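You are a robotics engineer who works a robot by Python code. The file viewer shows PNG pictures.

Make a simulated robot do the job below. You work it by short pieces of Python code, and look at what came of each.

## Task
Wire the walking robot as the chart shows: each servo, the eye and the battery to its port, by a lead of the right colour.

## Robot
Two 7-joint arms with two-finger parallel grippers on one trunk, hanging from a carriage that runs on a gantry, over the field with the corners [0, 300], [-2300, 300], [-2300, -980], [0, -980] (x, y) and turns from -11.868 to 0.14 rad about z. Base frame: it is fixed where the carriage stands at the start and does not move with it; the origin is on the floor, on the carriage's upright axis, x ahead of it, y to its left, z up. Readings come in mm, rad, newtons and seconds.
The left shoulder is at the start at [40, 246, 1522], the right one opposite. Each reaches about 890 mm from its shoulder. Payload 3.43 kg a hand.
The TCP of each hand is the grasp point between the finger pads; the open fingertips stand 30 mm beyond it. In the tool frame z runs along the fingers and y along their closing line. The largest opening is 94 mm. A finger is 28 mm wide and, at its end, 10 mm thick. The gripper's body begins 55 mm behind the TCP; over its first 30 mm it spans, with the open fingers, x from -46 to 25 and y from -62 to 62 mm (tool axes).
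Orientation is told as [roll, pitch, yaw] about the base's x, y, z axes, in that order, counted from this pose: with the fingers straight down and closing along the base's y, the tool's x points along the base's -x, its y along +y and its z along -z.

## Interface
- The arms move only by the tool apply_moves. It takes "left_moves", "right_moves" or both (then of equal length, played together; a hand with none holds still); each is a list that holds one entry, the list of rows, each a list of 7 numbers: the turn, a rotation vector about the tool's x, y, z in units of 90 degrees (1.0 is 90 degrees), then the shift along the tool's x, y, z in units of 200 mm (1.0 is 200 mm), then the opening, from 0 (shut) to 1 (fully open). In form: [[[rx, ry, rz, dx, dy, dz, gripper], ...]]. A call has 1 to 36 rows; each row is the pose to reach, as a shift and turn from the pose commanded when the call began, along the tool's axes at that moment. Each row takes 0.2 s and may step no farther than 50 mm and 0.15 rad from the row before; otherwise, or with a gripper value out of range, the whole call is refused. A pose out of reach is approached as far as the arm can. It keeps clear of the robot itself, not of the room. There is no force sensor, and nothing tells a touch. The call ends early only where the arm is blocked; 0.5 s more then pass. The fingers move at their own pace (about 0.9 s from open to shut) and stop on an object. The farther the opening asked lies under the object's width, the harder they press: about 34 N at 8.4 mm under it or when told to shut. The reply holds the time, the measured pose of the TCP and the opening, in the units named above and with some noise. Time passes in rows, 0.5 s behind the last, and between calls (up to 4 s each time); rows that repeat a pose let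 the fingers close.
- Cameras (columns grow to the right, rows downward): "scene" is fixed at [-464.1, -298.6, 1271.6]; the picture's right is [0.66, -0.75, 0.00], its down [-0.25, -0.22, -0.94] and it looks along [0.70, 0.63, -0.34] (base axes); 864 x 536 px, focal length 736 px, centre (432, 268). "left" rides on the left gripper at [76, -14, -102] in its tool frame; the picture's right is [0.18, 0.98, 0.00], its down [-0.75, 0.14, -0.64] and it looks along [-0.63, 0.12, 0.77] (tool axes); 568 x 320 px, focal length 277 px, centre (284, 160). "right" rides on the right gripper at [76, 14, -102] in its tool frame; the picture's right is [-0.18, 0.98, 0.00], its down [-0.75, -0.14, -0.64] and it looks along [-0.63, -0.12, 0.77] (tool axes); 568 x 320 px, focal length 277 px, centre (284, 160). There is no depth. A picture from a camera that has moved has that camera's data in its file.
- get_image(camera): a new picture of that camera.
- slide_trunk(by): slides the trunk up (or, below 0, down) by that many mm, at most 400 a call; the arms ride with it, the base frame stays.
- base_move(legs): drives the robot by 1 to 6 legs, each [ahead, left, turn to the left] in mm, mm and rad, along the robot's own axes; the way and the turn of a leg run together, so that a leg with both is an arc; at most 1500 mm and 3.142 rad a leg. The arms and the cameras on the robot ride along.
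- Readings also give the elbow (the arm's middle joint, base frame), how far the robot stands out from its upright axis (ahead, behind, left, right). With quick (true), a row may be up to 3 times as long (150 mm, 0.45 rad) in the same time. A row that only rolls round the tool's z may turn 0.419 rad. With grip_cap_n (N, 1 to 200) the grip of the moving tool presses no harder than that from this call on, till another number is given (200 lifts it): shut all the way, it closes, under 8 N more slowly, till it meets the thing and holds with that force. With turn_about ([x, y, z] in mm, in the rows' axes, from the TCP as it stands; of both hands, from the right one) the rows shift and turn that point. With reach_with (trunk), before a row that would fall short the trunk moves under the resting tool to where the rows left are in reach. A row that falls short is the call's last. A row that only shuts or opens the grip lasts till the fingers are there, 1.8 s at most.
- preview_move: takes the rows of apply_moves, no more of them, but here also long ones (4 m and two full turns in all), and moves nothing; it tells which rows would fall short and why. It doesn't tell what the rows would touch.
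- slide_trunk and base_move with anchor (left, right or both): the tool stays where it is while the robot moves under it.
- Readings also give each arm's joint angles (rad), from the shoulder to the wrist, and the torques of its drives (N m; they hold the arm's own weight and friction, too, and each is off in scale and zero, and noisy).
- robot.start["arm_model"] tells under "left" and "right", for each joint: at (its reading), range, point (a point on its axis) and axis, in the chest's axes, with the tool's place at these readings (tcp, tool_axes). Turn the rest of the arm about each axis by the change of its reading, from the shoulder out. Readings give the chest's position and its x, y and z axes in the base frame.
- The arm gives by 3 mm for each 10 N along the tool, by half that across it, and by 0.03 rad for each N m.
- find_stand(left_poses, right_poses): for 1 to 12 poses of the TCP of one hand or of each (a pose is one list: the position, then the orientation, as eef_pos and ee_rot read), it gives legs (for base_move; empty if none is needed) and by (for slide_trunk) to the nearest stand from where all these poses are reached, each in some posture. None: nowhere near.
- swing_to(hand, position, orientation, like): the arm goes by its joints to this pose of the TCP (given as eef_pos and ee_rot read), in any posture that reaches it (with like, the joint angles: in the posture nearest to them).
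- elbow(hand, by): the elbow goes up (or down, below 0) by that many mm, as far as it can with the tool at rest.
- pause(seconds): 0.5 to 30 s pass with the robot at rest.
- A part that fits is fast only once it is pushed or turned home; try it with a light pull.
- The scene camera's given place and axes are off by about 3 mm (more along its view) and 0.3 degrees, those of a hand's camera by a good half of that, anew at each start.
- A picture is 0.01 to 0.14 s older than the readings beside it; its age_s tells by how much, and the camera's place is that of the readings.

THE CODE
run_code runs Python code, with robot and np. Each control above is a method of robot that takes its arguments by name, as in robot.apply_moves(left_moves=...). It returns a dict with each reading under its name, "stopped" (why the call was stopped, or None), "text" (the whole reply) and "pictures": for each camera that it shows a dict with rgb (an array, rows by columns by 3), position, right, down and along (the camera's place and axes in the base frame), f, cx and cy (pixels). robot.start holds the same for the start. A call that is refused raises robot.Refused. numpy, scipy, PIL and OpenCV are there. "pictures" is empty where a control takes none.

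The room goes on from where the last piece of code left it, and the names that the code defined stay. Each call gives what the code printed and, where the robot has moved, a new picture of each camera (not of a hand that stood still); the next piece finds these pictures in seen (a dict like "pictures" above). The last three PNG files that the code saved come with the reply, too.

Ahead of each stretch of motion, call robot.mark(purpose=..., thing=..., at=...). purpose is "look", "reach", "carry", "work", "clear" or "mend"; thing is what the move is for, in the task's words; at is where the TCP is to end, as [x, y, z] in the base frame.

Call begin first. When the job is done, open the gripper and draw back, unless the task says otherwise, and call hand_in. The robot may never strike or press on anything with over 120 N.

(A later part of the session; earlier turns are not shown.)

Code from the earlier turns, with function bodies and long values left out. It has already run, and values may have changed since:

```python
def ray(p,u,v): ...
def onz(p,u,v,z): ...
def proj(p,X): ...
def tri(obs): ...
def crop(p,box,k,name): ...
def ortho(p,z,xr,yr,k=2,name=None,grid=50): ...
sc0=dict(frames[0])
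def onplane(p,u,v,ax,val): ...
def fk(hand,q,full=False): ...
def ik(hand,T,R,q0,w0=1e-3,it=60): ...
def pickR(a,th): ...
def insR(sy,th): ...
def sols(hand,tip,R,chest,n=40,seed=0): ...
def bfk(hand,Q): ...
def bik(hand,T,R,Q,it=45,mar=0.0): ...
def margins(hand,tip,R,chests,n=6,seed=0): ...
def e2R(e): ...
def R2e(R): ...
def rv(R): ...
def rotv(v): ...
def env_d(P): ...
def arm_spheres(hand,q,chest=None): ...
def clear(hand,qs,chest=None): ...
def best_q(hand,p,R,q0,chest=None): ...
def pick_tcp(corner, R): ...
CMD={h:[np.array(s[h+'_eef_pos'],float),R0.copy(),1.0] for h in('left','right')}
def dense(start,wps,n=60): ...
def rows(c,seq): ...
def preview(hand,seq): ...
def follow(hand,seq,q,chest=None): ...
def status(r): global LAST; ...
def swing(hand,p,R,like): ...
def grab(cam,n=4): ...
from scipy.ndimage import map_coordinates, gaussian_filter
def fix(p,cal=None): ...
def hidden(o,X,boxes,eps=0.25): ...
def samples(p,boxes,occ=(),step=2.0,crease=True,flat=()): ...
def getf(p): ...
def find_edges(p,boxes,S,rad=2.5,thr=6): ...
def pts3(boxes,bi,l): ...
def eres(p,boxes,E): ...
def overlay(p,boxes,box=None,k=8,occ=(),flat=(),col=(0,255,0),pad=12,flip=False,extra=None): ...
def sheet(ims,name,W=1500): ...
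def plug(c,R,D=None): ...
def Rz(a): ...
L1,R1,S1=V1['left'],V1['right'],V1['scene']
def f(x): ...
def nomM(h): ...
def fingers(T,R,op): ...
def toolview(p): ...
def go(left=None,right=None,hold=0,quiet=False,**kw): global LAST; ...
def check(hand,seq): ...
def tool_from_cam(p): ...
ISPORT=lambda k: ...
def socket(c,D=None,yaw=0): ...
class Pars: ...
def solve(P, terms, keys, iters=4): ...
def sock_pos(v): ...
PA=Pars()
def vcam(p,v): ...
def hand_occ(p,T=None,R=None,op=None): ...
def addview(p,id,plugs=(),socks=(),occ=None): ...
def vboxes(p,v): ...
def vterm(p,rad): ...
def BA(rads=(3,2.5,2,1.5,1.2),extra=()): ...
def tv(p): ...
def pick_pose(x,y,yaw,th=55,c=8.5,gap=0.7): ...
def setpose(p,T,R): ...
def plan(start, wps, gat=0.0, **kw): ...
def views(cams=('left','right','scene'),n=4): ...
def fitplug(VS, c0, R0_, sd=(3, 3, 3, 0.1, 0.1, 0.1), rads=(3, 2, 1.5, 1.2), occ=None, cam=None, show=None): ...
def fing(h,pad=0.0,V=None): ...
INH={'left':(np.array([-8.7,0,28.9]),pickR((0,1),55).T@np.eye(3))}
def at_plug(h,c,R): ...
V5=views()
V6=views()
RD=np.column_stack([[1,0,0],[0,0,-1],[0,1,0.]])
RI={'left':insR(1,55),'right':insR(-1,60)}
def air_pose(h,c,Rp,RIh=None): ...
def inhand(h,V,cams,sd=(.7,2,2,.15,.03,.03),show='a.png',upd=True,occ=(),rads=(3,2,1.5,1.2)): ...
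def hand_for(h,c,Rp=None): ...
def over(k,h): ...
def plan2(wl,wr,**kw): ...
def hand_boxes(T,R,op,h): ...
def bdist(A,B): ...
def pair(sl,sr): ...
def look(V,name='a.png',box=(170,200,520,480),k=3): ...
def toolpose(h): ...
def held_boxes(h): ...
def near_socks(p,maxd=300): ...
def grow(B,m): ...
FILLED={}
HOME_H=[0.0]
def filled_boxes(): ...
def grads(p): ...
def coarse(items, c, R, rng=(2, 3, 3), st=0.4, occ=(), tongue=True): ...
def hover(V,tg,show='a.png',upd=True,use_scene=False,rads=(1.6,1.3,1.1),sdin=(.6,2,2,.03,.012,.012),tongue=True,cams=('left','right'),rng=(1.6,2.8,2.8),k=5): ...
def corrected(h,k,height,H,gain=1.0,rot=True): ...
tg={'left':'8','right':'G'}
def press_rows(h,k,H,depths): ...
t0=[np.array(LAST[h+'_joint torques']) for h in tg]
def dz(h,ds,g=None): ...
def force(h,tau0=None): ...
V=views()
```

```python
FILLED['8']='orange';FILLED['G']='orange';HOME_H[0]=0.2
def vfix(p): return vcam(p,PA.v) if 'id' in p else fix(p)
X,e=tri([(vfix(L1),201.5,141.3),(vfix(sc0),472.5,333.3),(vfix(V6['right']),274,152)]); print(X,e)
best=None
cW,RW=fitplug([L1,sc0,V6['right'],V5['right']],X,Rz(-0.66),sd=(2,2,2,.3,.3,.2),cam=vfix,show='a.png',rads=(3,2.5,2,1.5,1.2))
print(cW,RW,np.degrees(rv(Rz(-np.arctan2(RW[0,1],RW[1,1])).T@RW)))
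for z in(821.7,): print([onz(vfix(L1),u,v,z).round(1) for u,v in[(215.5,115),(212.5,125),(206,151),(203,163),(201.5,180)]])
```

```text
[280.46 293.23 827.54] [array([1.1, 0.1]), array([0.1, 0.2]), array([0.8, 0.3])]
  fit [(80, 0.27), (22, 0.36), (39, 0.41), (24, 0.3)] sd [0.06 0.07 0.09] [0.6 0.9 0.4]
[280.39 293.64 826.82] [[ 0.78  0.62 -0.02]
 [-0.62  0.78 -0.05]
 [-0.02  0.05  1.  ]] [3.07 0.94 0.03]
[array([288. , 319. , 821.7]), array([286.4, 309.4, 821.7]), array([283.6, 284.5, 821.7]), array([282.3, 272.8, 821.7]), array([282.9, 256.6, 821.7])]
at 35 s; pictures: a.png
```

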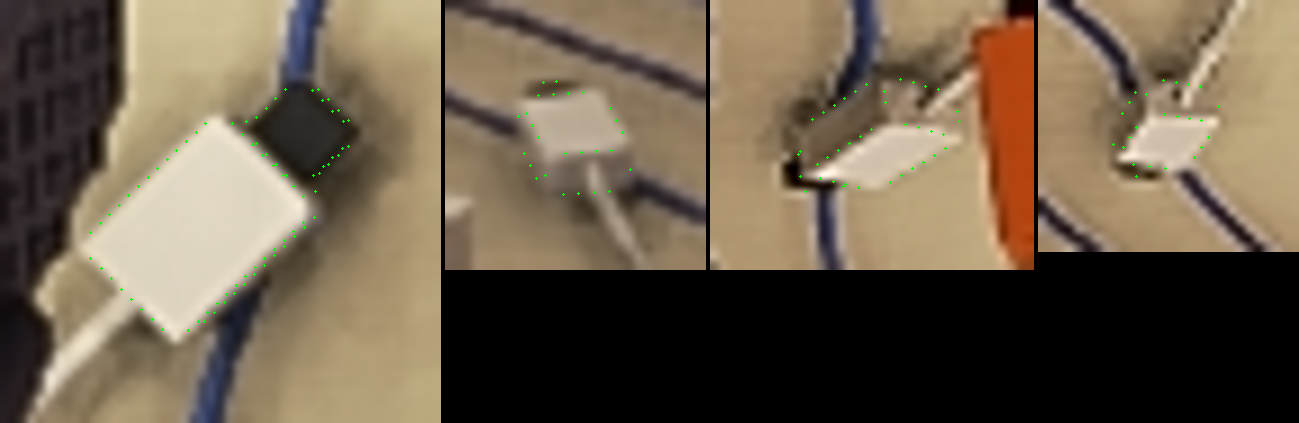

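```python
def pick_on(c,Rp,th=55,cc=8.5,gap=0.3):
    R=Rp@pickR((0,1),th)
    return c+Rp@np.array([0,cc-10,-3.55+gap])-R@np.array([-13,0,30.]),R
def release(h,op=24,back=-1.5):
    return [(CMD[h][0]+[0,0,back],CMD[h][1],CMD[h][2]),(CMD[h][0]+[0,0,back],CMD[h][1],op/94.)]
def out(h,d): return (CMD[h][0]-d*CMD[h][1][:,2],CMD[h][1],None)
def arms_gap(sl,sr):
    ch=np.array(LAST['chest position'])
    ql,_=follow('left',sl,LAST['left_joint angles'],ch); qr,_=follow('right',sr,LAST['right_joint angles'],ch); g=[]
    for a,b in zip(ql,qr):
        A=arm_spheres('left',a,ch);B=arm_spheres('right',b,ch)
        g.append((np.linalg.norm(A[:,None,:3]-B[None,:,:3],axis=2)-A[:,None,3]-B[None,:,3]).min())
    print('arms gap',np.round(g).astype(int))
def plan2s(sl0,wl,sr0,wr,**kw):
    n=max(len(plan(sl0,wl,**kw)),len(plan(sr0,wr,**kw)))
    return plan(sl0,wl,n=n,**kw),plan(sr0,wr,n=n,**kw)
gL,RL=pick_on(cW,RW); preL=gL-45*RL[:,2]+[0,0,10]
a,b=release('left'),release('right')
wl=[out('left',60),(np.array([110,315,1000.]),pickR((0.15,1),-15),None),(np.array([235,285,950.]),pickR((.55,.83),30),None),(preL,RL,None)]
wr=[out('right',55),(np.array([120,80,990.]),RI['right'],None),(np.array([235,0,940.]),RI['right'],40)]
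sl,sr=plan2s(a[-1],wl,b[-1],wr,rnd=5,gat=0.4); sl=a+sl; sr=b+sr
check('left',sl+plan(sl[-1],[(gL,RL,None)]));check('right',sr);pair(sl,sr);arms_gap(sl,sr)
```

```text
left 24 rows ok True margin 0.18 j6 {'wallx': 210, 'wally': 67, 'sill': 188, 'chart': 164, 'table': 4, 'walker': -13} | left hand would fall short: row 18, 19, 20, 21 (row 18: the arm would meet the robot's body; short by 7.0 mm and 0.052 rad; another posture of the arm reaches the last pose; with reach_with the robot looks for a place from which the rows are in reach)
right 20 rows ok True margin 0.52 j2 {'wallx': 200, 'wally': 493, 'sill': 114, 'chart': 320, 'table': 91, 'walker': -2} | every row is in reach
hands gap [ 26  16  20  39  66  93 121 142 153 154 151 142 131 118 101  76  59  60  63  64] 
plug dist [ 61  61  64  77  88 109 139 162 176 191 204 216 226 236 243 246 249 252 254 255]
both: left hand would fall short: row 18 (row 18: the arm would meet the robot's body; short by 5.0 mm and 0.035 rad; the last pose is in reach with the trunk moved by 50.0 mm; with reach_with the robot looks for a place from which the rows are in reach)
arms gap [ 38  38  45  62  78 100 128 149 151 152 152 152 146 136 123 102  87  80  80  82]
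at 35 s; pictures: scene
```

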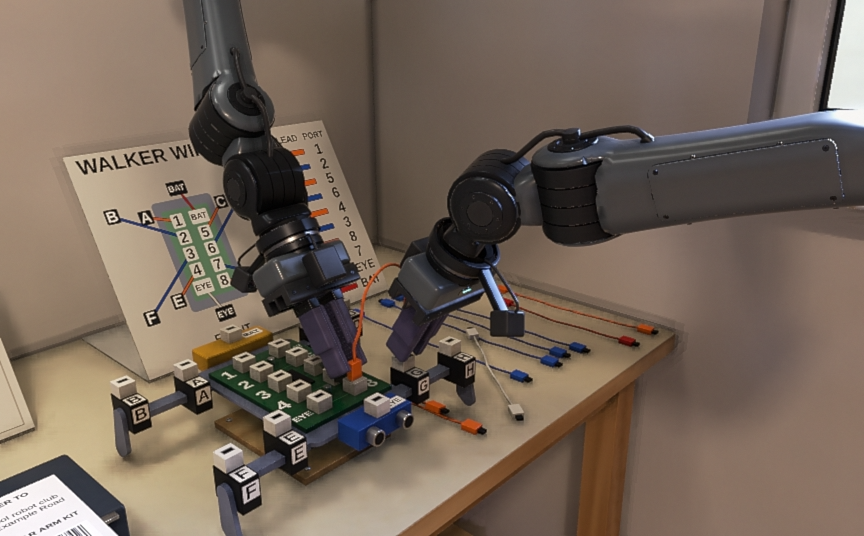

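```python
qs,_=follow('left',sl+plan(sl[-1],[(gL,RL,None)]),LAST['left_joint angles']); print(qs[12:])
for thp,thg,d in[(48,55,40),(45,52,40),(40,50,45)]:
    gL,RL=pick_on(cW,RW,th=thg); Rp_=RW@pickR((0,1),thp); tip=gL+30*RL[:,2]; preL=tip-d*RL[:,2]+[0,0,10]-30*Rp_[:,2]
    wl=[out('left',60),(np.array([110,315,1000.]),pickR((0.15,1),-15),None),(np.array([240,285,940.]),pickR((.55,.83),22),None),(preL,Rp_,None)]
    sl,sr=plan2s(a[-1],wl,b[-1],wr,rnd=5,gat=0.4); sl=a+sl; sr=b+sr
    print(thp,thg,preview('left',sl+plan(sl[-1],[(gL,RL,None)])))
```

```text
[[ 0.45  0.99 -1.53  2.06 -0.97 -1.23  0.32]
 [ 0.37  0.89 -1.41  1.97 -1.13 -1.36  0.35]
 [ 0.32  0.81 -1.37  1.89 -1.09 -1.5   0.25]
 [ 0.36  0.73 -1.49  1.8  -0.98 -1.62  0.2 ]
 [ 0.4   0.64 -1.61  1.68 -0.88 -1.71  0.19]
 [ 0.43  0.55 -1.71  1.56 -0.79 -1.78  0.17]
 [ 0.44  0.48 -1.78  1.46 -0.71 -1.82  0.14]
 [ 0.45  0.45 -1.83  1.42 -0.64 -1.83  0.11]
 [ 0.47  0.44 -1.87  1.38 -0.61 -1.79  0.1 ]
 [ 0.49  0.43 -1.9   1.35 -0.6  -1.75  0.11]
 [ 0.51  0.42 -1.93  1.3  -0.59 -1.7   0.11]
 [ 0.52  0.41 -1.96  1.26 -0.58 -1.66  0.12]]
48 55 every row is in reach
45 52 every row is in reach
40 50 every row is in reach
at 35 s; pictures: scene
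```

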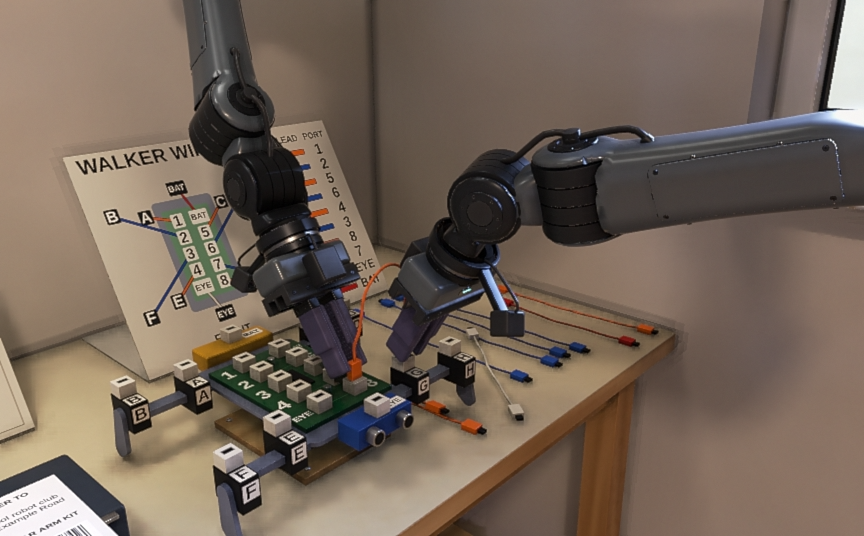

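```python
def safe(left=None,right=None):
    t=robot.preview_move(**{h+'_moves':[rows(CMD[h],q)] for h,q in(('left',left),('right',right)) if q is not None})['text']
    assert t.startswith('every row'),t
def pre_of(g,R,Rp,thp=46,d=40,upz=10):
    R2=Rp@pickR((0,1),thp); return g+30*R[:,2]-d*R[:,2]+[0,0,upz]-30*R2[:,2],R2
gL,RL=pick_on(cW,RW); preL,Rp_=pre_of(gL,RL,RW)
robot.mark(purpose='clear',thing='orange lead',at=out('left',60)[0].tolist())
a=[(CMD['left'][0]+[0,0,-1.5],CMD['left'][1],24/94)];b=[(CMD['right'][0]+[0,0,-1.5],CMD['right'][1],24/94)]
r=go(left=a,right=b,hold=1)
wl=[out('left',60),(np.array([110,315,1000.]),pickR((0.15,1),-15),None),(np.array([240,285,940.]),pickR((.55,.83),22),None),(preL,Rp_,None)]
wr=[out('right',55),(np.array([120,80,990.]),RI['right'],None),(np.array([235,0,940.]),RI['right'],40)]
sl,sr=plan2(wl,wr,rnd=5,gat=0.4); safe(sl,sr)
assert r['left_opening']>18 and r['right_opening']>18
robot.mark(purpose='reach',thing='white lead',at=preL.tolist())
r=go(left=sl,right=sr)
```

```text
l [ -9.8 243.2 929.6] err [ 0.5  0.1 -0.3] [-0. -2.  0.] op 24.1 q [ 0.29  1.2  -2.1   1.93  0.28 -0.1   0.02]
r [ 49.1 188.5 941.7] err [-0.5 -0.1 -0. ] [ 1. -3. -3.] op 23.9 q [ 0.23  0.12 -1.75  1.58 -0.14 -0.88  0.38]
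t 35.8 chest [-0.3, 0.0, 1522.7]
l [250.4 253.1 884.8] err [ 1.1 -0.  -0.5] [-2. -2. -0.] op 24.1 q [ 0.42  0.47 -1.65  1.43 -1.21 -1.72  0.51]
r [235.8  -0.2 938.5] err [ 0.8 -0.2 -1.5] [ 0.  4. -2.] op 39.8 q [ 0.4   0.58 -1.41  1.77 -0.59 -0.56  0.49]
t 39.7 chest [-0.6, 0.6, 1522.2]
at 40 s; pictures: scene, right, left
```

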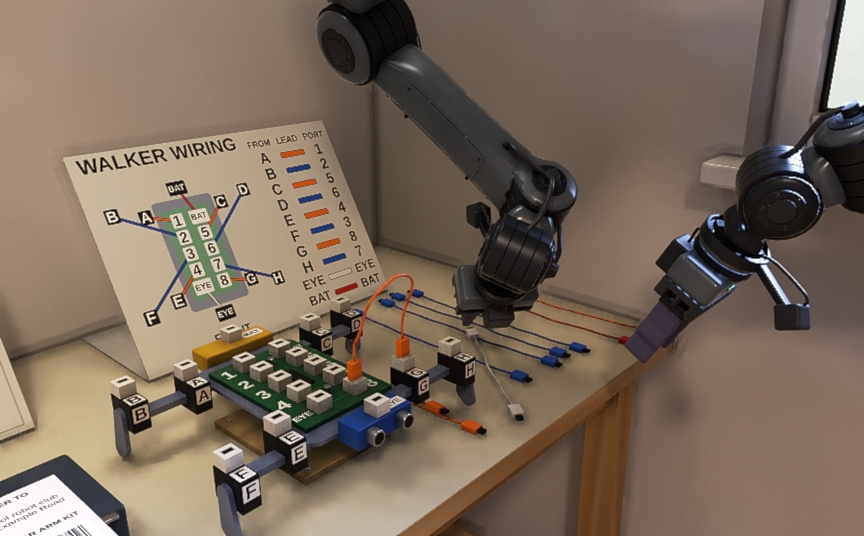

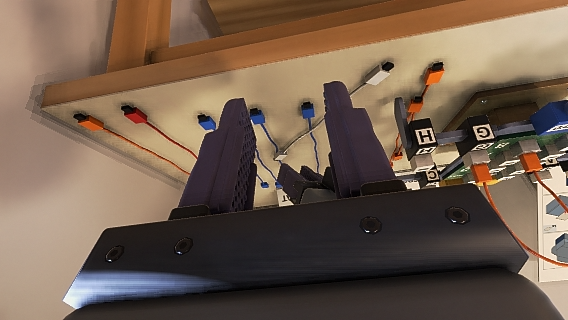

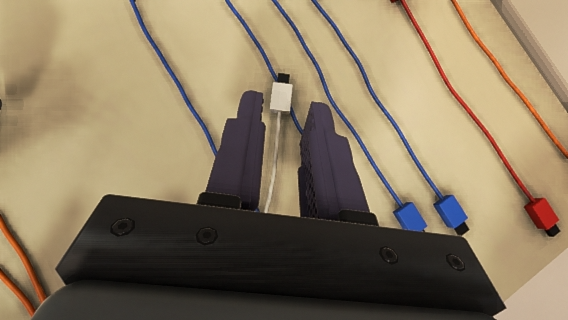

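```python
V=views()
c,R=fitplug([V['left']],cW,RW,sd=(2,2,.3,.01,.01,.1),occ=fing('left'),show='a.png'); print(c-cW,np.degrees(rv(R@RW.T)))
gL,RL=pick_on(c,R,gap=0.8)
seq=plan(CMD['left'],[(gL-12*RL[:,2]+[0,0,6],RL,None),(gL,RL,None)],v=22,w=.07,rnd=2); safe(seq)
robot.mark(purpose='reach',thing='white lead',at=gL.tolist())
r=go(left=seq+[seq[-1],(gL,RL,0.0)])
INH['left']=(np.array([-9.,0,29.8]),pickR((0,1),55).T)
```

```text
fit [(101, 0.21)] sd [0.05 0.12 0.28] [0.5 0.4 0.3]
[ 0.87 -1.62 -0.16] [-0.98 -0.14  0.81]
l [269.7 276.1 850.9] err [ 0.3 -0.3 -0.1] [-0. -1. -1.] op 12.7 q [ 0.51  0.33 -1.89  1.15 -1.07 -1.63  0.57]
r [235.5  -0.3 938.6] err [ 0.5 -0.3 -1.4] [ 0.  4. -2.] op 39.8 q [ 0.4   0.58 -1.41  1.77 -0.59 -0.56  0.49]
t 41.9 chest [-0.6, 0.5, 1522.2]
at 42 s; pictures: scene, left, a.png
```

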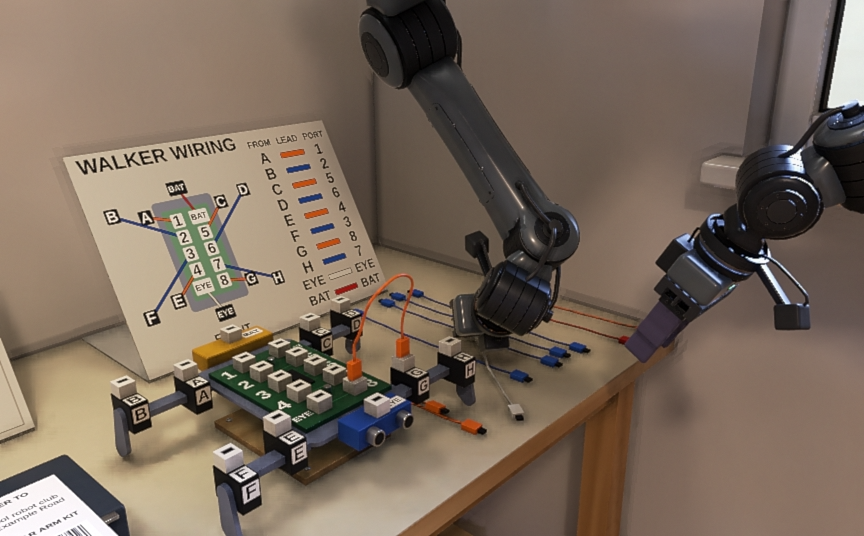

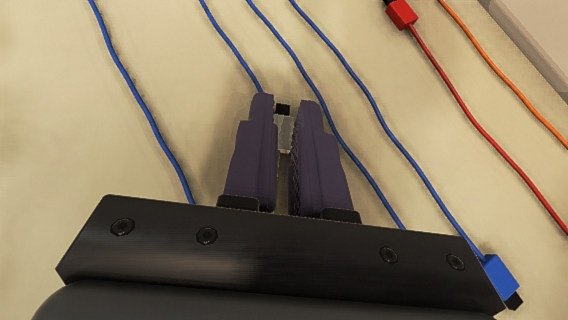

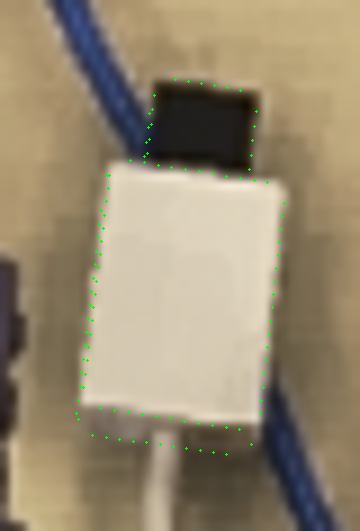

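```python
def air_pre(c,yaw=0,d=60,h='right',RIh=None):
    R=Rz(yaw)@(RI[h] if RIh is None else RIh); hz=R[:,2]*[1,1,0]; hz/=np.linalg.norm(hz)
    return np.array(c,float)-hz*d-30*R[:,2],R
wl=[]
for c,t,yw in [((277,287,870),42,-.6),((255,250,960),10,-.35),((225,210,1025),-22,-.1),((210,190,1037),-35,0)]:
    R=pickR(Rz(yw)[:,1],t); wl.append((at_plug('left',c,R),R,None))
wr=[(*air_pre((213,152,886),d=65),None)]
sl=plan(CMD['left'],wl,v=32,w=0.11); sr=plan(CMD['right'],wr,v=25); sr=[tuple(CMD['right'])]*(len(sl)-len(sr))+sr
arms_gap(sl,sr); safe(sl,sr)
robot.mark(purpose='carry',thing='white lead',at=sl[-1][0].tolist())
r=go(left=sl,right=sr)
```

```text
arms gap [ 99 108 116 128 143 162 174 179 185 192 199 206 203 185 163 144 137 135]
l [ 210.3  214.3 1056.6] err [ 0.3 -0.2  0.4] [6. 2. 2.] op 12.7 q [ 0.26  1.35 -1.18  2.23 -0.58 -0.16  0.43]
r [212.3  70.7 910.9] err [-0.7 -1.3 -1.1] [ 0.  3. -4.] op 39.8 q [ 0.37  0.38 -1.48  1.6  -0.5  -0.62  0.45]
t 45.9 chest [-0.6, 0.5, 1522.4]
at 46 s; pictures: scene, right, left
```

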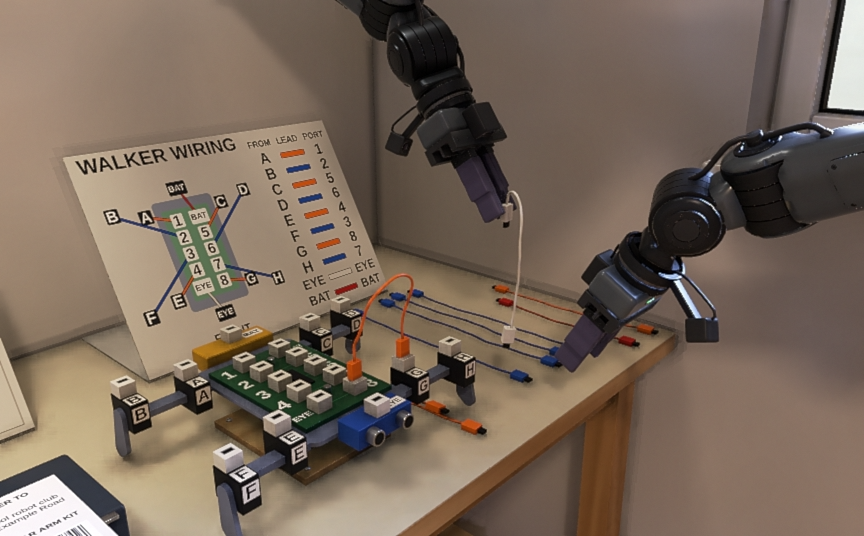

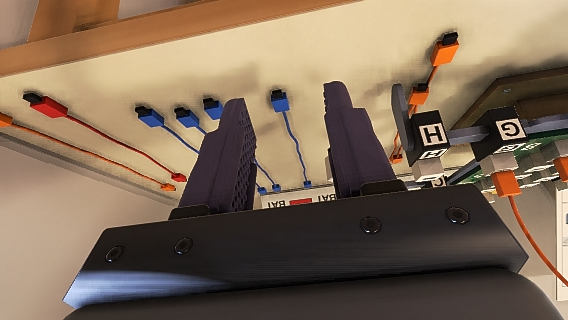

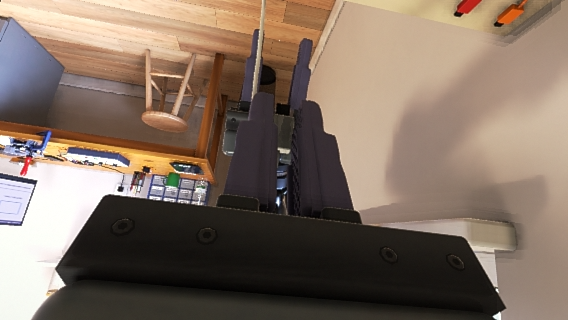

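```python
V=views()
def show_air(V,c,name='a.png'):
    S=fix(V['scene']);u,v=proj(S,c)
    sheet([overlay(V['right'],[],(184,30,384,210),3.5),overlay(S,[],(u-50,v-55,u+50,v+50),6)],name); print('right crop (184,30) k3.5; scene crop',int(u-50),int(v-55),'k6 at x=704')
show_air(V,(213,152,886))
```

```text
right crop (184,30) k3.5; scene crop 479 284 k6 at x=704
at 47 s; pictures: a.png
```

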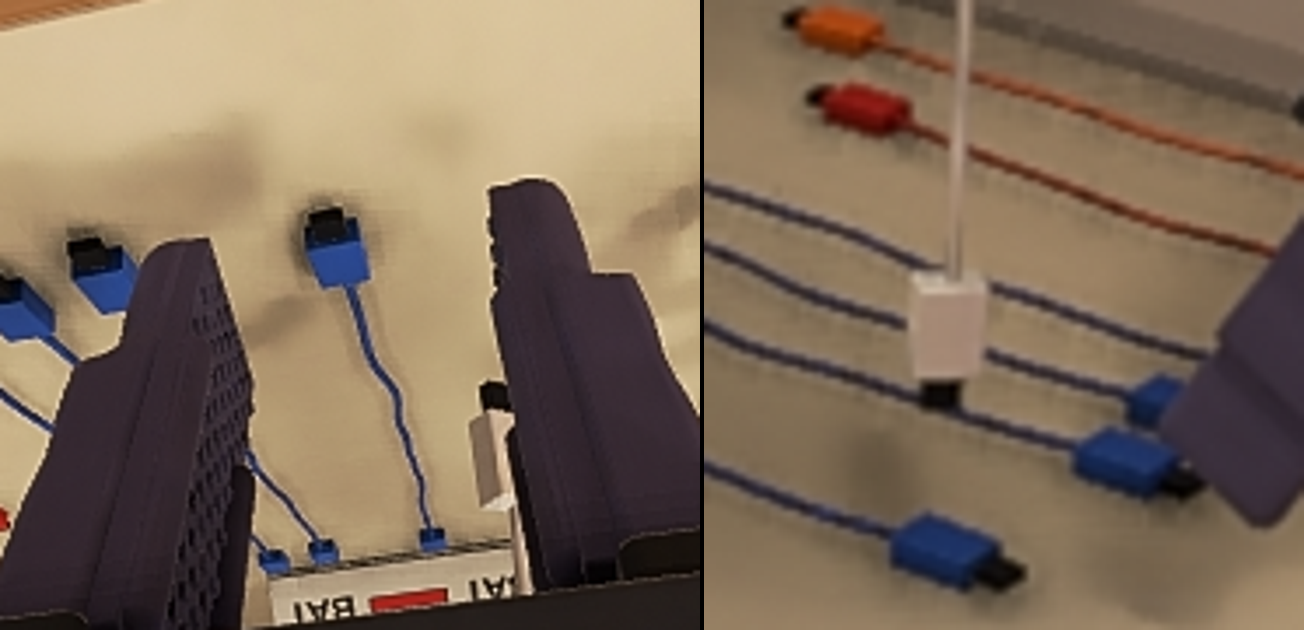

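```python
def fitair(V,uvR,uvS,yaws=np.radians(np.arange(-90,90,15)),show='a.png',h='right'):
    X,e=tri([(fix(V[h]),*uvR),(fix(V['scene']),*uvS)]); print(X,e)
    occ=fing('right')+fing('left'); items=[(V[c],fix(V[c])) for c in(h,'scene')]; best=None
    for yw in yaws:
        R=Rz(yw)@RD; g=coarse(items,X,R,rng=(2.4,2.4,2.4),st=0.6,occ=occ); c=X+R@g; sc=0;n=0
        for p,q in items:
            B=plug(c,R); S=samples(q,B,occ,step=1.5,crease=False)
            if not S: continue
            uv=proj(q,pts3(B,np.array([a[0] for a in S]),np.array([a[1] for a in S])))-.5; nn=np.array([a[2] for a in S]); GX,GY=grads(p); m=0
            for ch in range(3): m=m+(map_coordinates(GX[...,ch],[uv[:,1],uv[:,0]],order=1)*nn[:,0]+map_coordinates(GY[...,ch],[uv[:,1],uv[:,0]],order=1)*nn[:,1])**2
            sc+=np.minimum(np.sqrt(m),35).mean()
        if best is None or sc>best[0]: best=(sc,c,R,yw)
    c,R=fitplug([V[h],V['scene']],best[1],best[2],sd=(2,2,2,.12,.2,.12),occ=occ,show=show,rads=(2,1.6,1.3,1.1))
    yaw=np.arctan2(R[1,0],R[0,0]); print('start yaw',np.degrees(best[3]).round(),'plug',c,'yaw',np.degrees(yaw).round(1),'axis',R[:,1])
    return c,R
cA,RA=fitair(V,(184+500/3.5,30+458/3.5),(479+(947-704)/6,284+326/6))
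```

```text
[193.42 153.67 893.01] [array([-0.2,  1.5]), array([0.1, 0.9])]
  fit [(60, 0.21), (43, 0.36)] sd [0.1  0.09 0.13] [0.6 1.2 0.5]
start yaw -45.0 plug [191.36 152.64 893.59] yaw -42.8 axis [-0.02  0.02 -1.  ]
at 47 s; pictures: a.png
```

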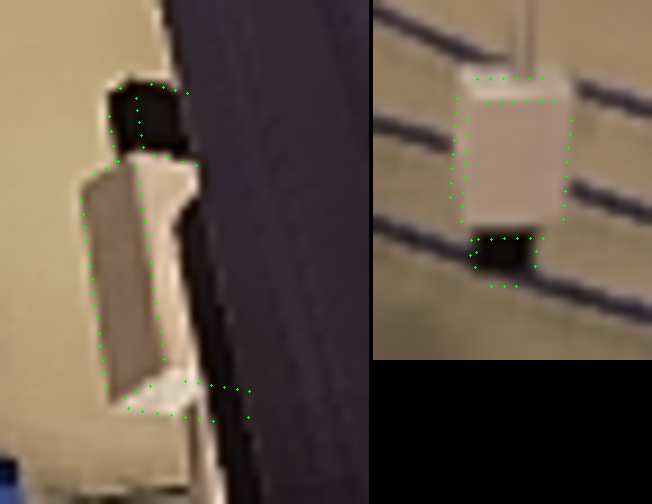

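```python
def air_grip(c,R,h='right',RIh=None,d=32,thing='lead',v=22):
    p,Rg=air_pose(h,c,R,RIh); hz=Rg[:,2]*[1,1,0]; hz/=np.linalg.norm(hz)
    seq=plan(CMD[h],[(p-hz*d,Rg,None),(p,Rg,None)],v=v,rnd=4); check(h,seq); safe(**{h:seq})
    robot.mark(purpose='reach',thing=thing+' (its hanging plug)',at=p.tolist())
    r=go(**{h:seq+[seq[-1],(p,Rg,0.0)]})
    T,Rt=toolpose(h); ci=Rt.T@(c-T); ci[1]=0; INH[h]=(ci,Rg.T@R)
    return r
r=air_grip(cA+[0.3,0.3,0.5],RA,thing='white lead')
```

```text
right 10 rows ok True margin 0.58 j2 {'wallx': 230, 'wally': 533, 'sill': 142, 'chart': 361, 'table': 62, 'walker': 19} | every row is in reach
l [ 210.   214.5 1056.4] err [0.  0.  0.2] [-2. -4.  2.] op 12.7 q [ 0.26  1.35 -1.18  2.23 -0.57 -0.15  0.42]
r [181.1 141.1 918.1] err [-0.2  0.4  0.2] [1. 0. 1.] op 12.7 q [ 0.16  0.18 -1.62  1.53  0.36 -0.92  0.5 ]
t 50.1 chest [-0.6, 0.5, 1522.3]
at 50 s; pictures: scene, right
```

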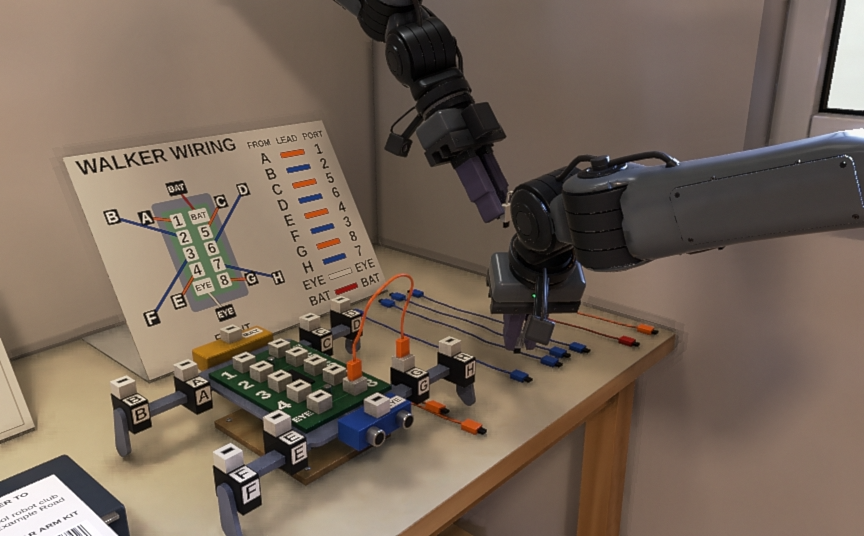

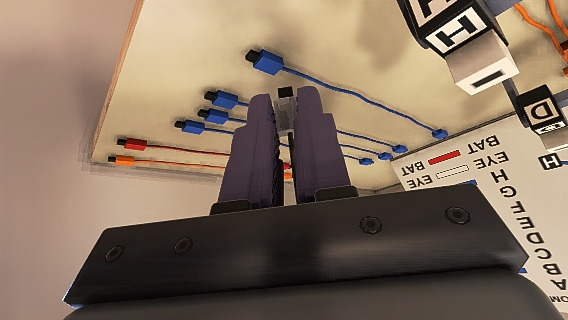

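```python
tg={'left':'EYE','right':'eye'}
def hf(h,c,yaw=0): return (*hand_for(h,c,Rz(yaw)@RD),None)
wl=[hf('left',(150,165,1020)),hf('left',(40,150,1000)),hf('left',(-50,165,985)),hf('left',over('EYE',25))]
wr=[hf('right',(170,115,925),-.4),hf('right',(70,90,960),-.1),hf('right',(-20,105,965)),hf('right',over('eye',20))]
sl,sr=plan2(wl,wr,v=30); check('left',sl);check('right',sr);pair(sl,sr); safe(sl,sr)
robot.mark(purpose='carry',thing='white lead to port EYE and the eye',at=sl[-1][0].tolist())
r=go(left=sl,right=sr)
```

```text
left 13 rows ok True margin 0.22 j4 {'wallx': 240, 'wally': 77, 'sill': 221, 'chart': 182, 'table': 112, 'walker': 19} | every row is in reach
right 13 rows ok True margin 0.54 j4 {'wallx': 284, 'wally': 537, 'sill': 203, 'chart': 368, 'table': 72, 'walker': 25} | every row is in reach
hands gap [43 34 38 47 57 56 54 53 50 47 45 43 43] 
plug dist [142 128 115 104  94  86  81  77  75  71  67  64  63]
both: every row is in reach
l [-56.7 243.2 961.9] err [ 1.7  0.5 -0.3] [4. 0. 3.] op 12.7 q [-0.33  1.29 -1.52  2.    0.22 -0.08 -0.19]
r [-34.2 145.2 969.1] err [ 0.3  0.6 -1. ] [ 0. -2. -2.] op 12.7 q [ 0.14  0.21 -1.96  1.76  0.27 -1.    0.13]
t 53.2 chest [-0.6, 0.5, 1522.6]
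at 53 s; pictures: scene, right, left
```

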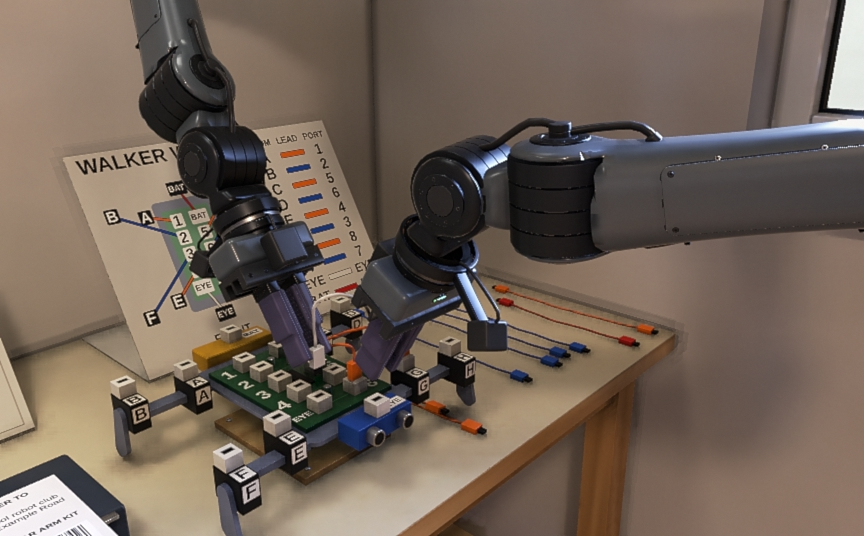

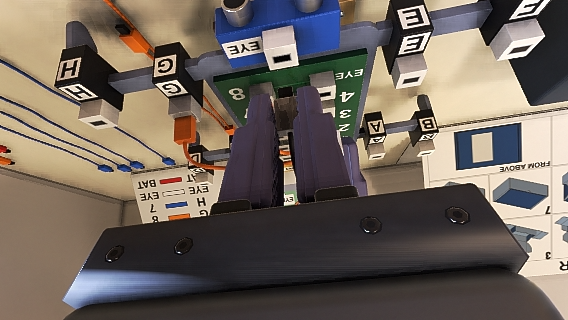

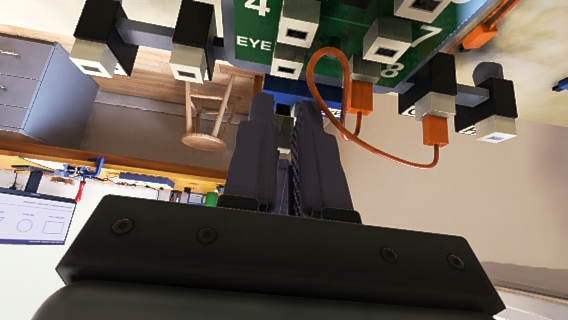

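```python
V=views(); overlay(V['scene'],[],(230,260,450,420),5).save('b.png')
H=hover(V,tg,use_scene=True)
```

```text
fit [(1227, 0.29), (889, 0.26), (55, 0.13)] d [array([-1.3,  0.9, -0.5, -0.8,  0.3, -1.5]), array([0.5, 1.6, 0.3, 1.4, 0.7, 0. ])]
left EYE tip-slot [ 0.73  0.6  24.53] tilt [-0.6 -0.3 -0. ] inhand change [ 0.24 -0.39 -0.63] [-0.8  0.1 -0.4] sd [0.06 0.09 0.21]
right eye tip-slot [ 0.58  3.73 18.31] tilt [-0.2 -0.1 -0.6] inhand change [-0.3   1.06  1.56] [-0.3  0.5 -0.1] sd [0.06 0.19 0.32]
at 53 s; pictures: b.png, a.png
```

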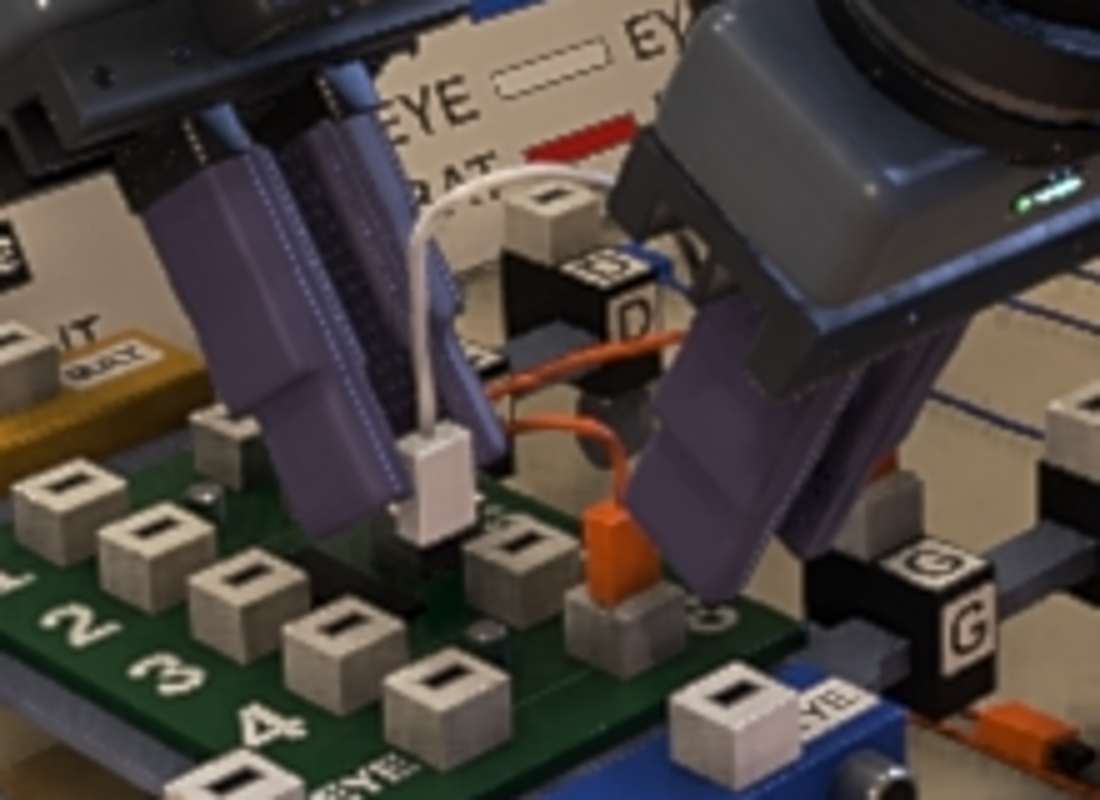

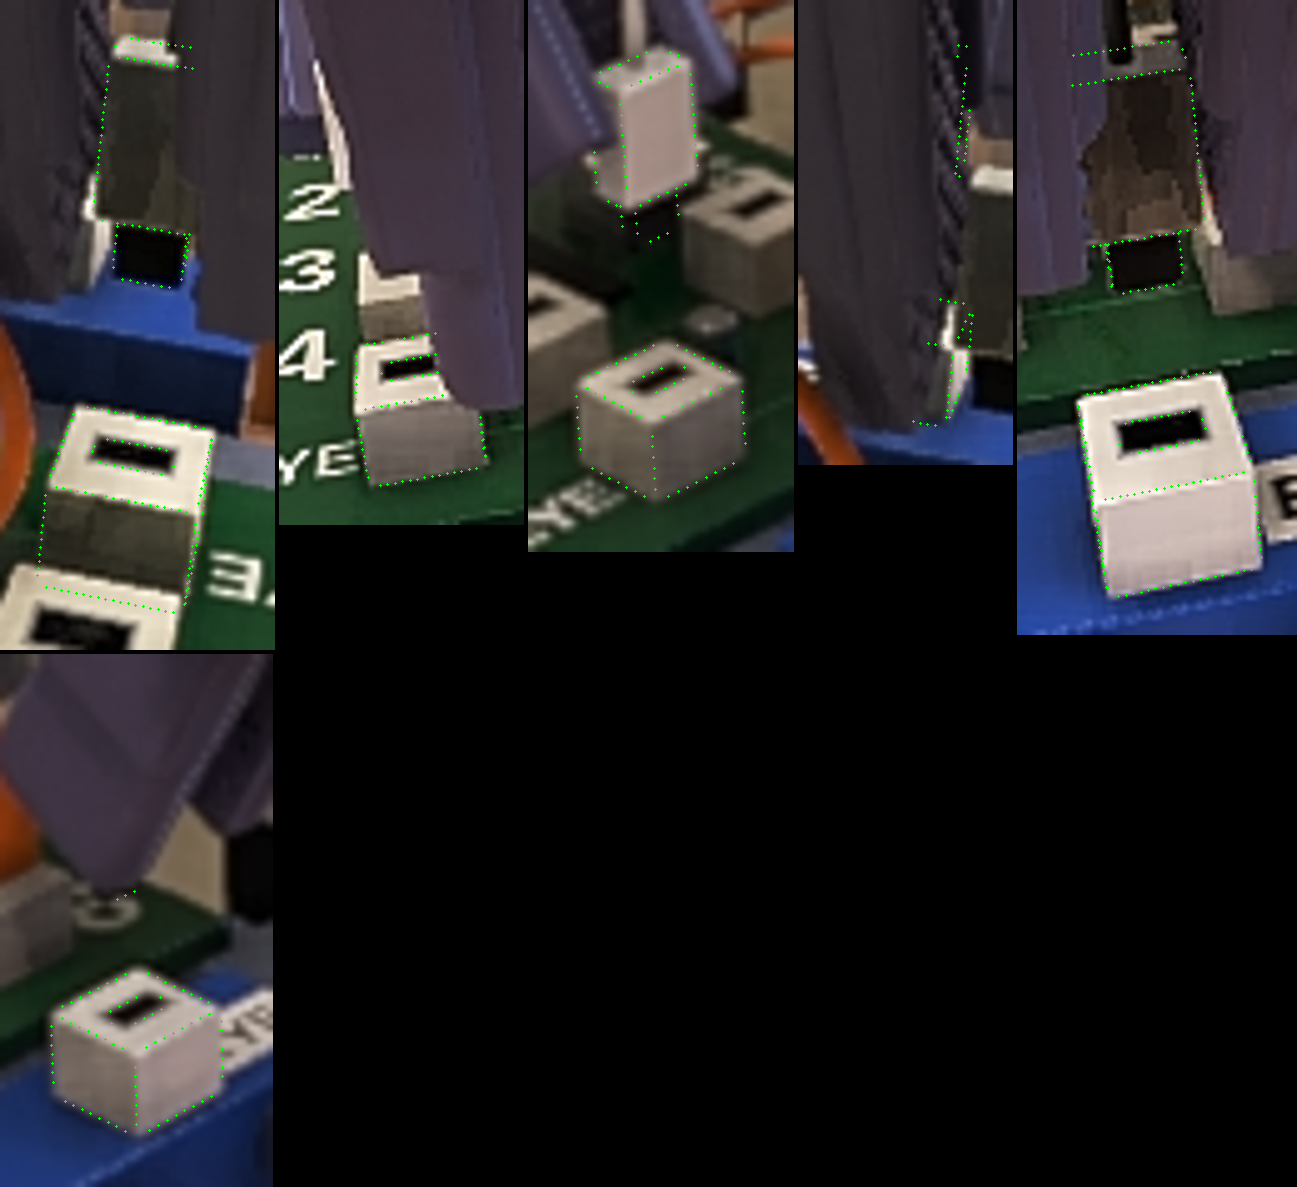

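```python
def lower(H,hands,height=3):
    S={h:[(*corrected(h,tg[h],height,H),None)] for h in hands}
    n=max(len(plan(CMD[h],S[h],v=14)) for h in hands)
    seqs={h:plan(CMD[h],S[h],n=n,v=14) for h in hands}
    robot.mark(purpose='carry',thing='%s lead to %s'%(COL,' and '.join(tg[h] for h in hands)),at=seqs[hands[0]][-1][0].tolist())
    return go(**seqs,hold=1)
COL='white'
r=lower(H,['left'])
V=views(); H=hover(V,tg,rng=(.8,.8,.8),k=6,sdin=(.3,.5,.5,.01,.01,.01),use_scene=True,upd=False)
```

```text
l [-58.7 241.3 939.9] err [ 0.2 -0.4 -1. ] [-1. -0.  3.] op 12.7 q [-0.31  1.24 -1.51  1.94  0.19 -0.08 -0.17]
r [-34.1 144.8 969.1] err [ 0.4  0.2 -1. ] [ 0. -2. -2.] op 12.7 q [ 0.14  0.21 -1.96  1.76  0.27 -1.    0.13]
t 54.4 chest [-0.6, 0.5, 1522.6]
  fit [(1454, 0.34), (899, 0.26), (58, 0.17)] d [array([ 0.3,  1.6,  0.6,  0.4,  0.2, -0.1]), array([0.5, 1.7, 0.3, 0. , 0.8, 0.4])]
left EYE tip-slot [ 0.12 -0.41  3.41] tilt [-0.7 -0.3 -0.8] inhand change [-0.1   0.01  0.02] [-0.5  0.8 -0.3] sd [0.04 0.07 0.14]
right eye tip-slot [ 0.71  3.08 18.53] tilt [ 0.  -0.7 -0.9] inhand change [-0.22 -0.24 -0.42] [ 0.2  0.3 -0.6] sd [0.05 0.17 0.29]
at 54 s; pictures: scene, left, a.png
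```

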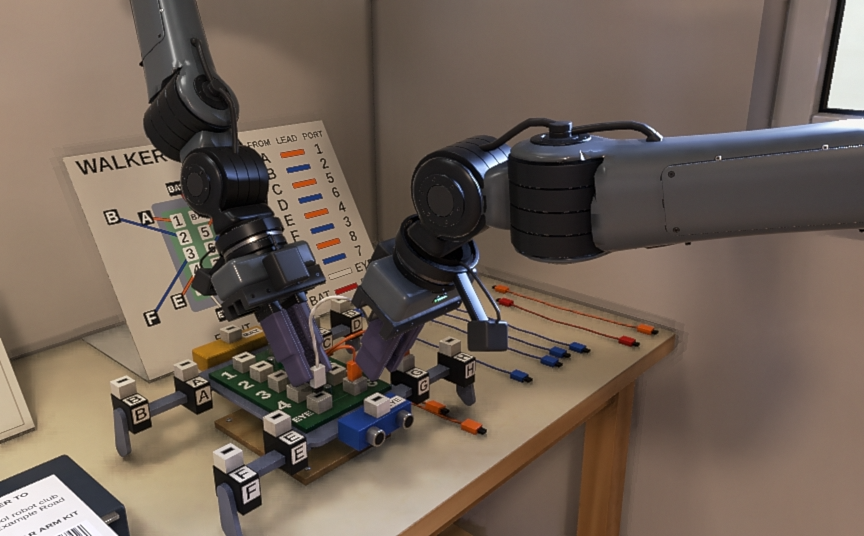

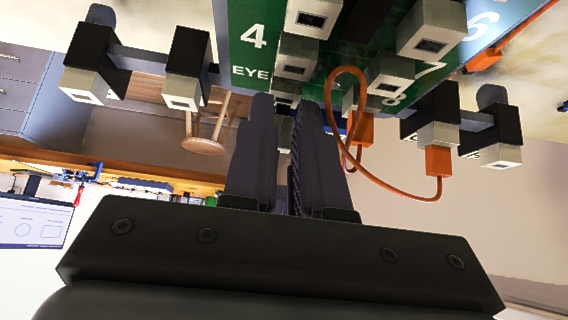

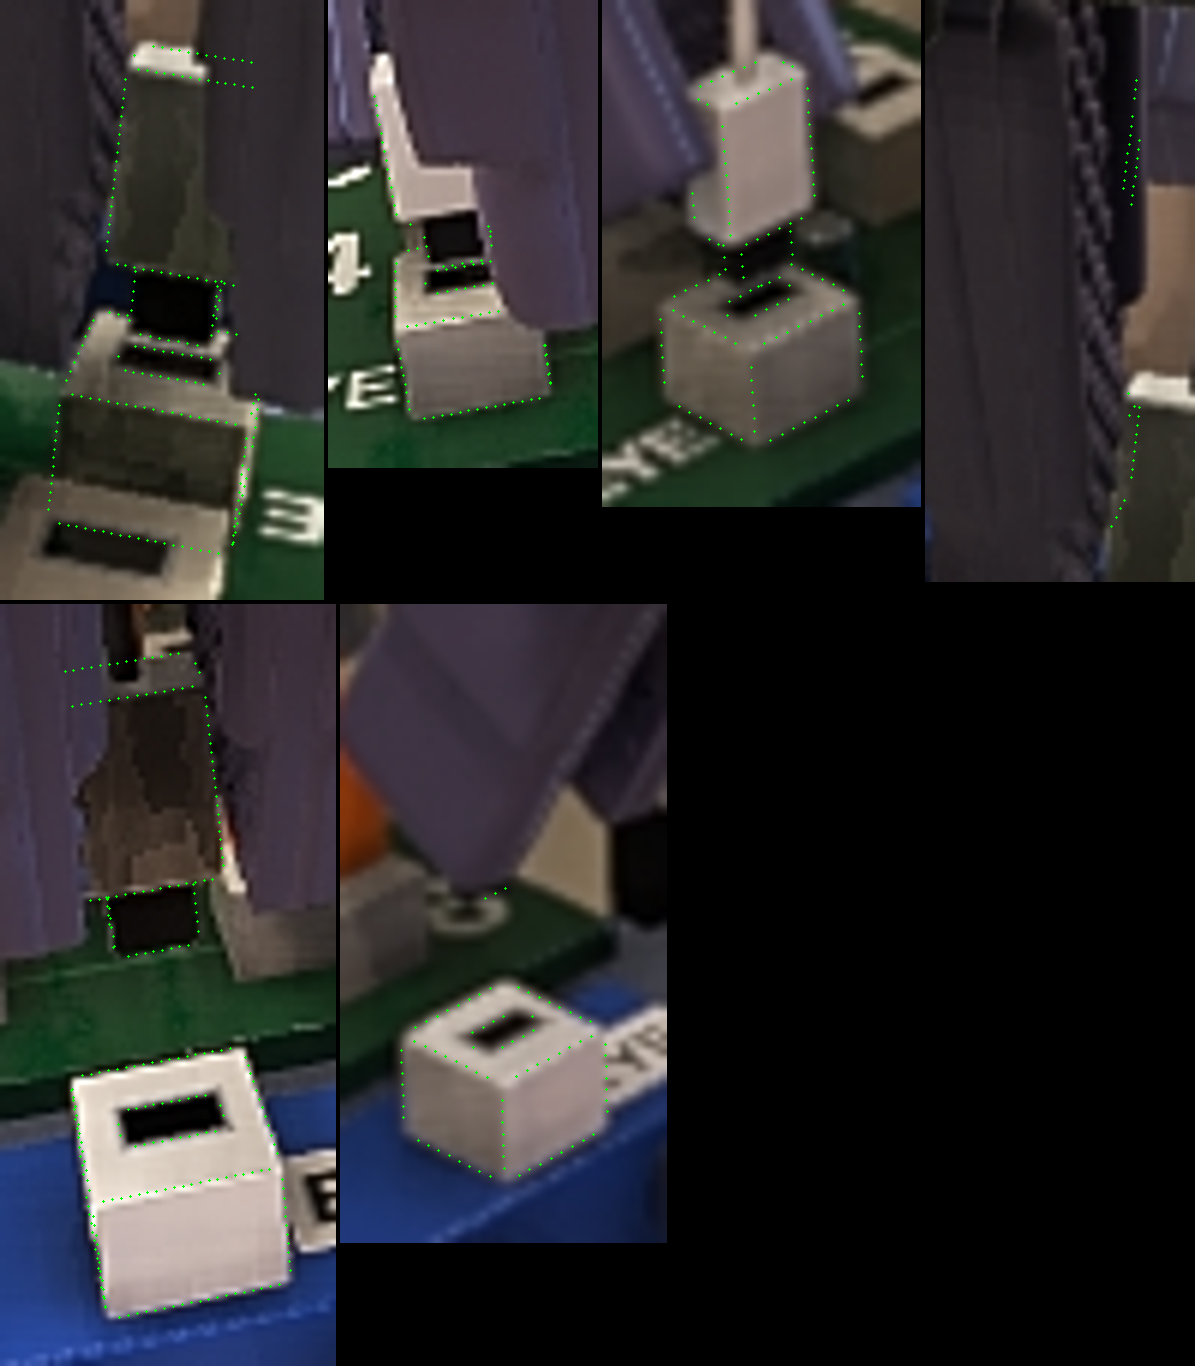

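```python
def press(H,hands):
    z0={h:LAST[h+'_eef_pos'][2] for h in hands}; h0={h:H[h][2][2] for h in hands}
    est=lambda h:round(h0[h]+LAST[h+'_eef_pos'][2]-z0[h],1)
    base={h:corrected(h,tg[h],0,H,rot=False) for h in hands}
    mk=lambda ds:{h:[(base[h][0]+[0,0,d],base[h][1],CMD[h][2]) for d in ds] for h in hands}
    robot.mark(purpose='work',thing='%s lead into %s'%(COL,' and '.join(tg[h] for h in hands)),at=(base[hands[0]][0]+[0,0,-8]).tolist())
    go(**mk([1.2,-0.5,-3,-5.5]),quiet=True); e={h:est(h) for h in hands}; print('entered',e)
    if max(e.values())>-3.2: status(LAST); print('NOT ENTERED'); return False
    go(**mk([-8.5,-11,-12.7,-12.7]),quiet=True); e1={h:est(h) for h in hands}; print('pressed',e1)
    robot.mark(purpose='work',thing='%s lead: light pull'%COL,at=(base[hands[0]][0]+[0,0,-6]).tolist())
    go(**mk([-9,-6.2,-6.2]),quiet=True); e2={h:est(h) for h in hands}; print('pulled (cmd -6.2)',e2)
    return True
ok=press(H,['left'])
V=views(); H2=hover(V,{'left':'EYE'},rng=(.4,.8,.8),k=7,sdin=(.3,1,1,.05,.01,.01),tongue=False,upd=False,use_scene=True)
```

```text
entered {'left': np.float64(-0.4)}
l [-58.6 241.7 936.1] err [ 0.4 -0.4  4.1] [-10.   2.   3.] op 12.7 q [-0.31  1.22 -1.5   1.91  0.18 -0.06 -0.17]
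r [-34.2 145.  969.1] err [ 0.3  0.4 -1. ] [ 0. -2. -2.] op 12.7 q [ 0.14  0.21 -1.96  1.76  0.27 -1.    0.13]
t 55.5 chest [-0.7, 0.6, 1522.7]
NOT ENTERED
  fit [(792, 0.47), (840, 0.27), (34, 0.22)] d [array([-0. ,  0.4, -0.2,  2. , -3. ,  3.1]), array([0.4, 1.6, 0.4, 0.9, 0.8, 0.3])]
left EYE tip-slot [ 0.08 -1.82 -0.82] tilt [-2.5 -0.5 -0.8] inhand change [-0.13 -0.13  0.09] [-1.8  1.  -0.4] sd [0.05 0.06 0.12]
at 55 s; pictures: scene, left, a.png
```

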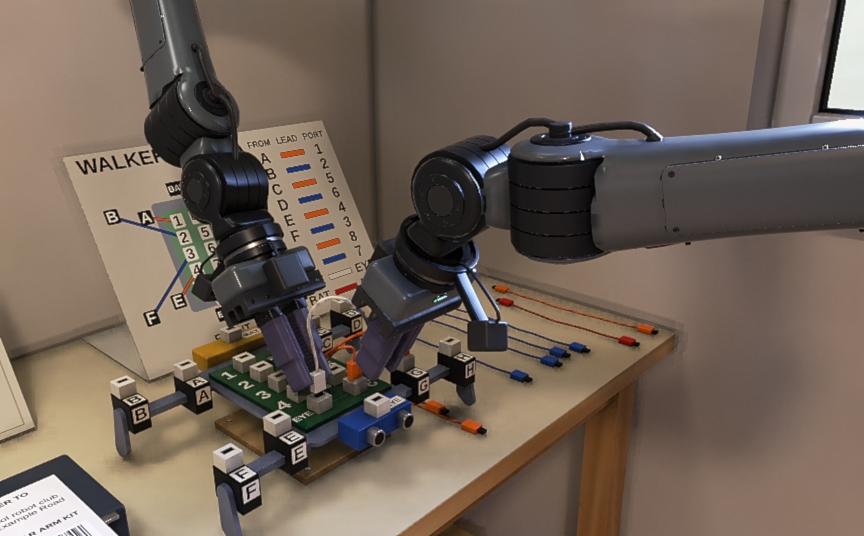

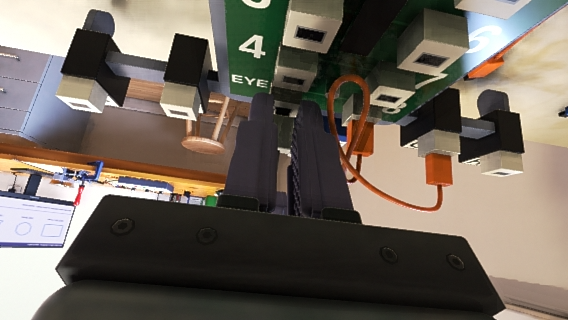

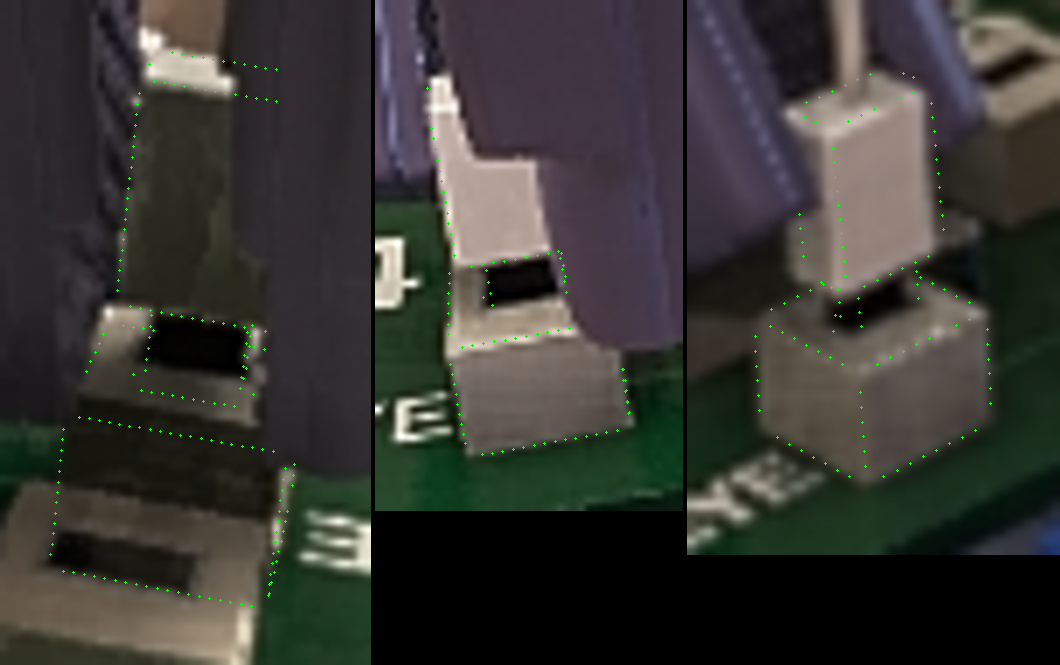

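```python
print(V['left']['Tc'],V['left']['T'])
V=views(); print(V['left']['Tc'],V['left']['T'],rv(V['left']['Rc']@V['left']['R'].T)*1000)
sheet([overlay(V['left'],[],(255,70,315,160),8,flip=True),overlay(V['right'],[],(305,70,365,150),8,flip=True),overlay(V['scene'],[],(295,360,345,420),11)],'a.png',1600)
```

```text
[-58.61 243.4  933.11] [-58.6 241.7 936.1]
[-58.61 243.4  933.11] [-58.6 241.7 936.1] [ 2.73 -0.57 -0.32]
at 55 s; pictures: a.png
```

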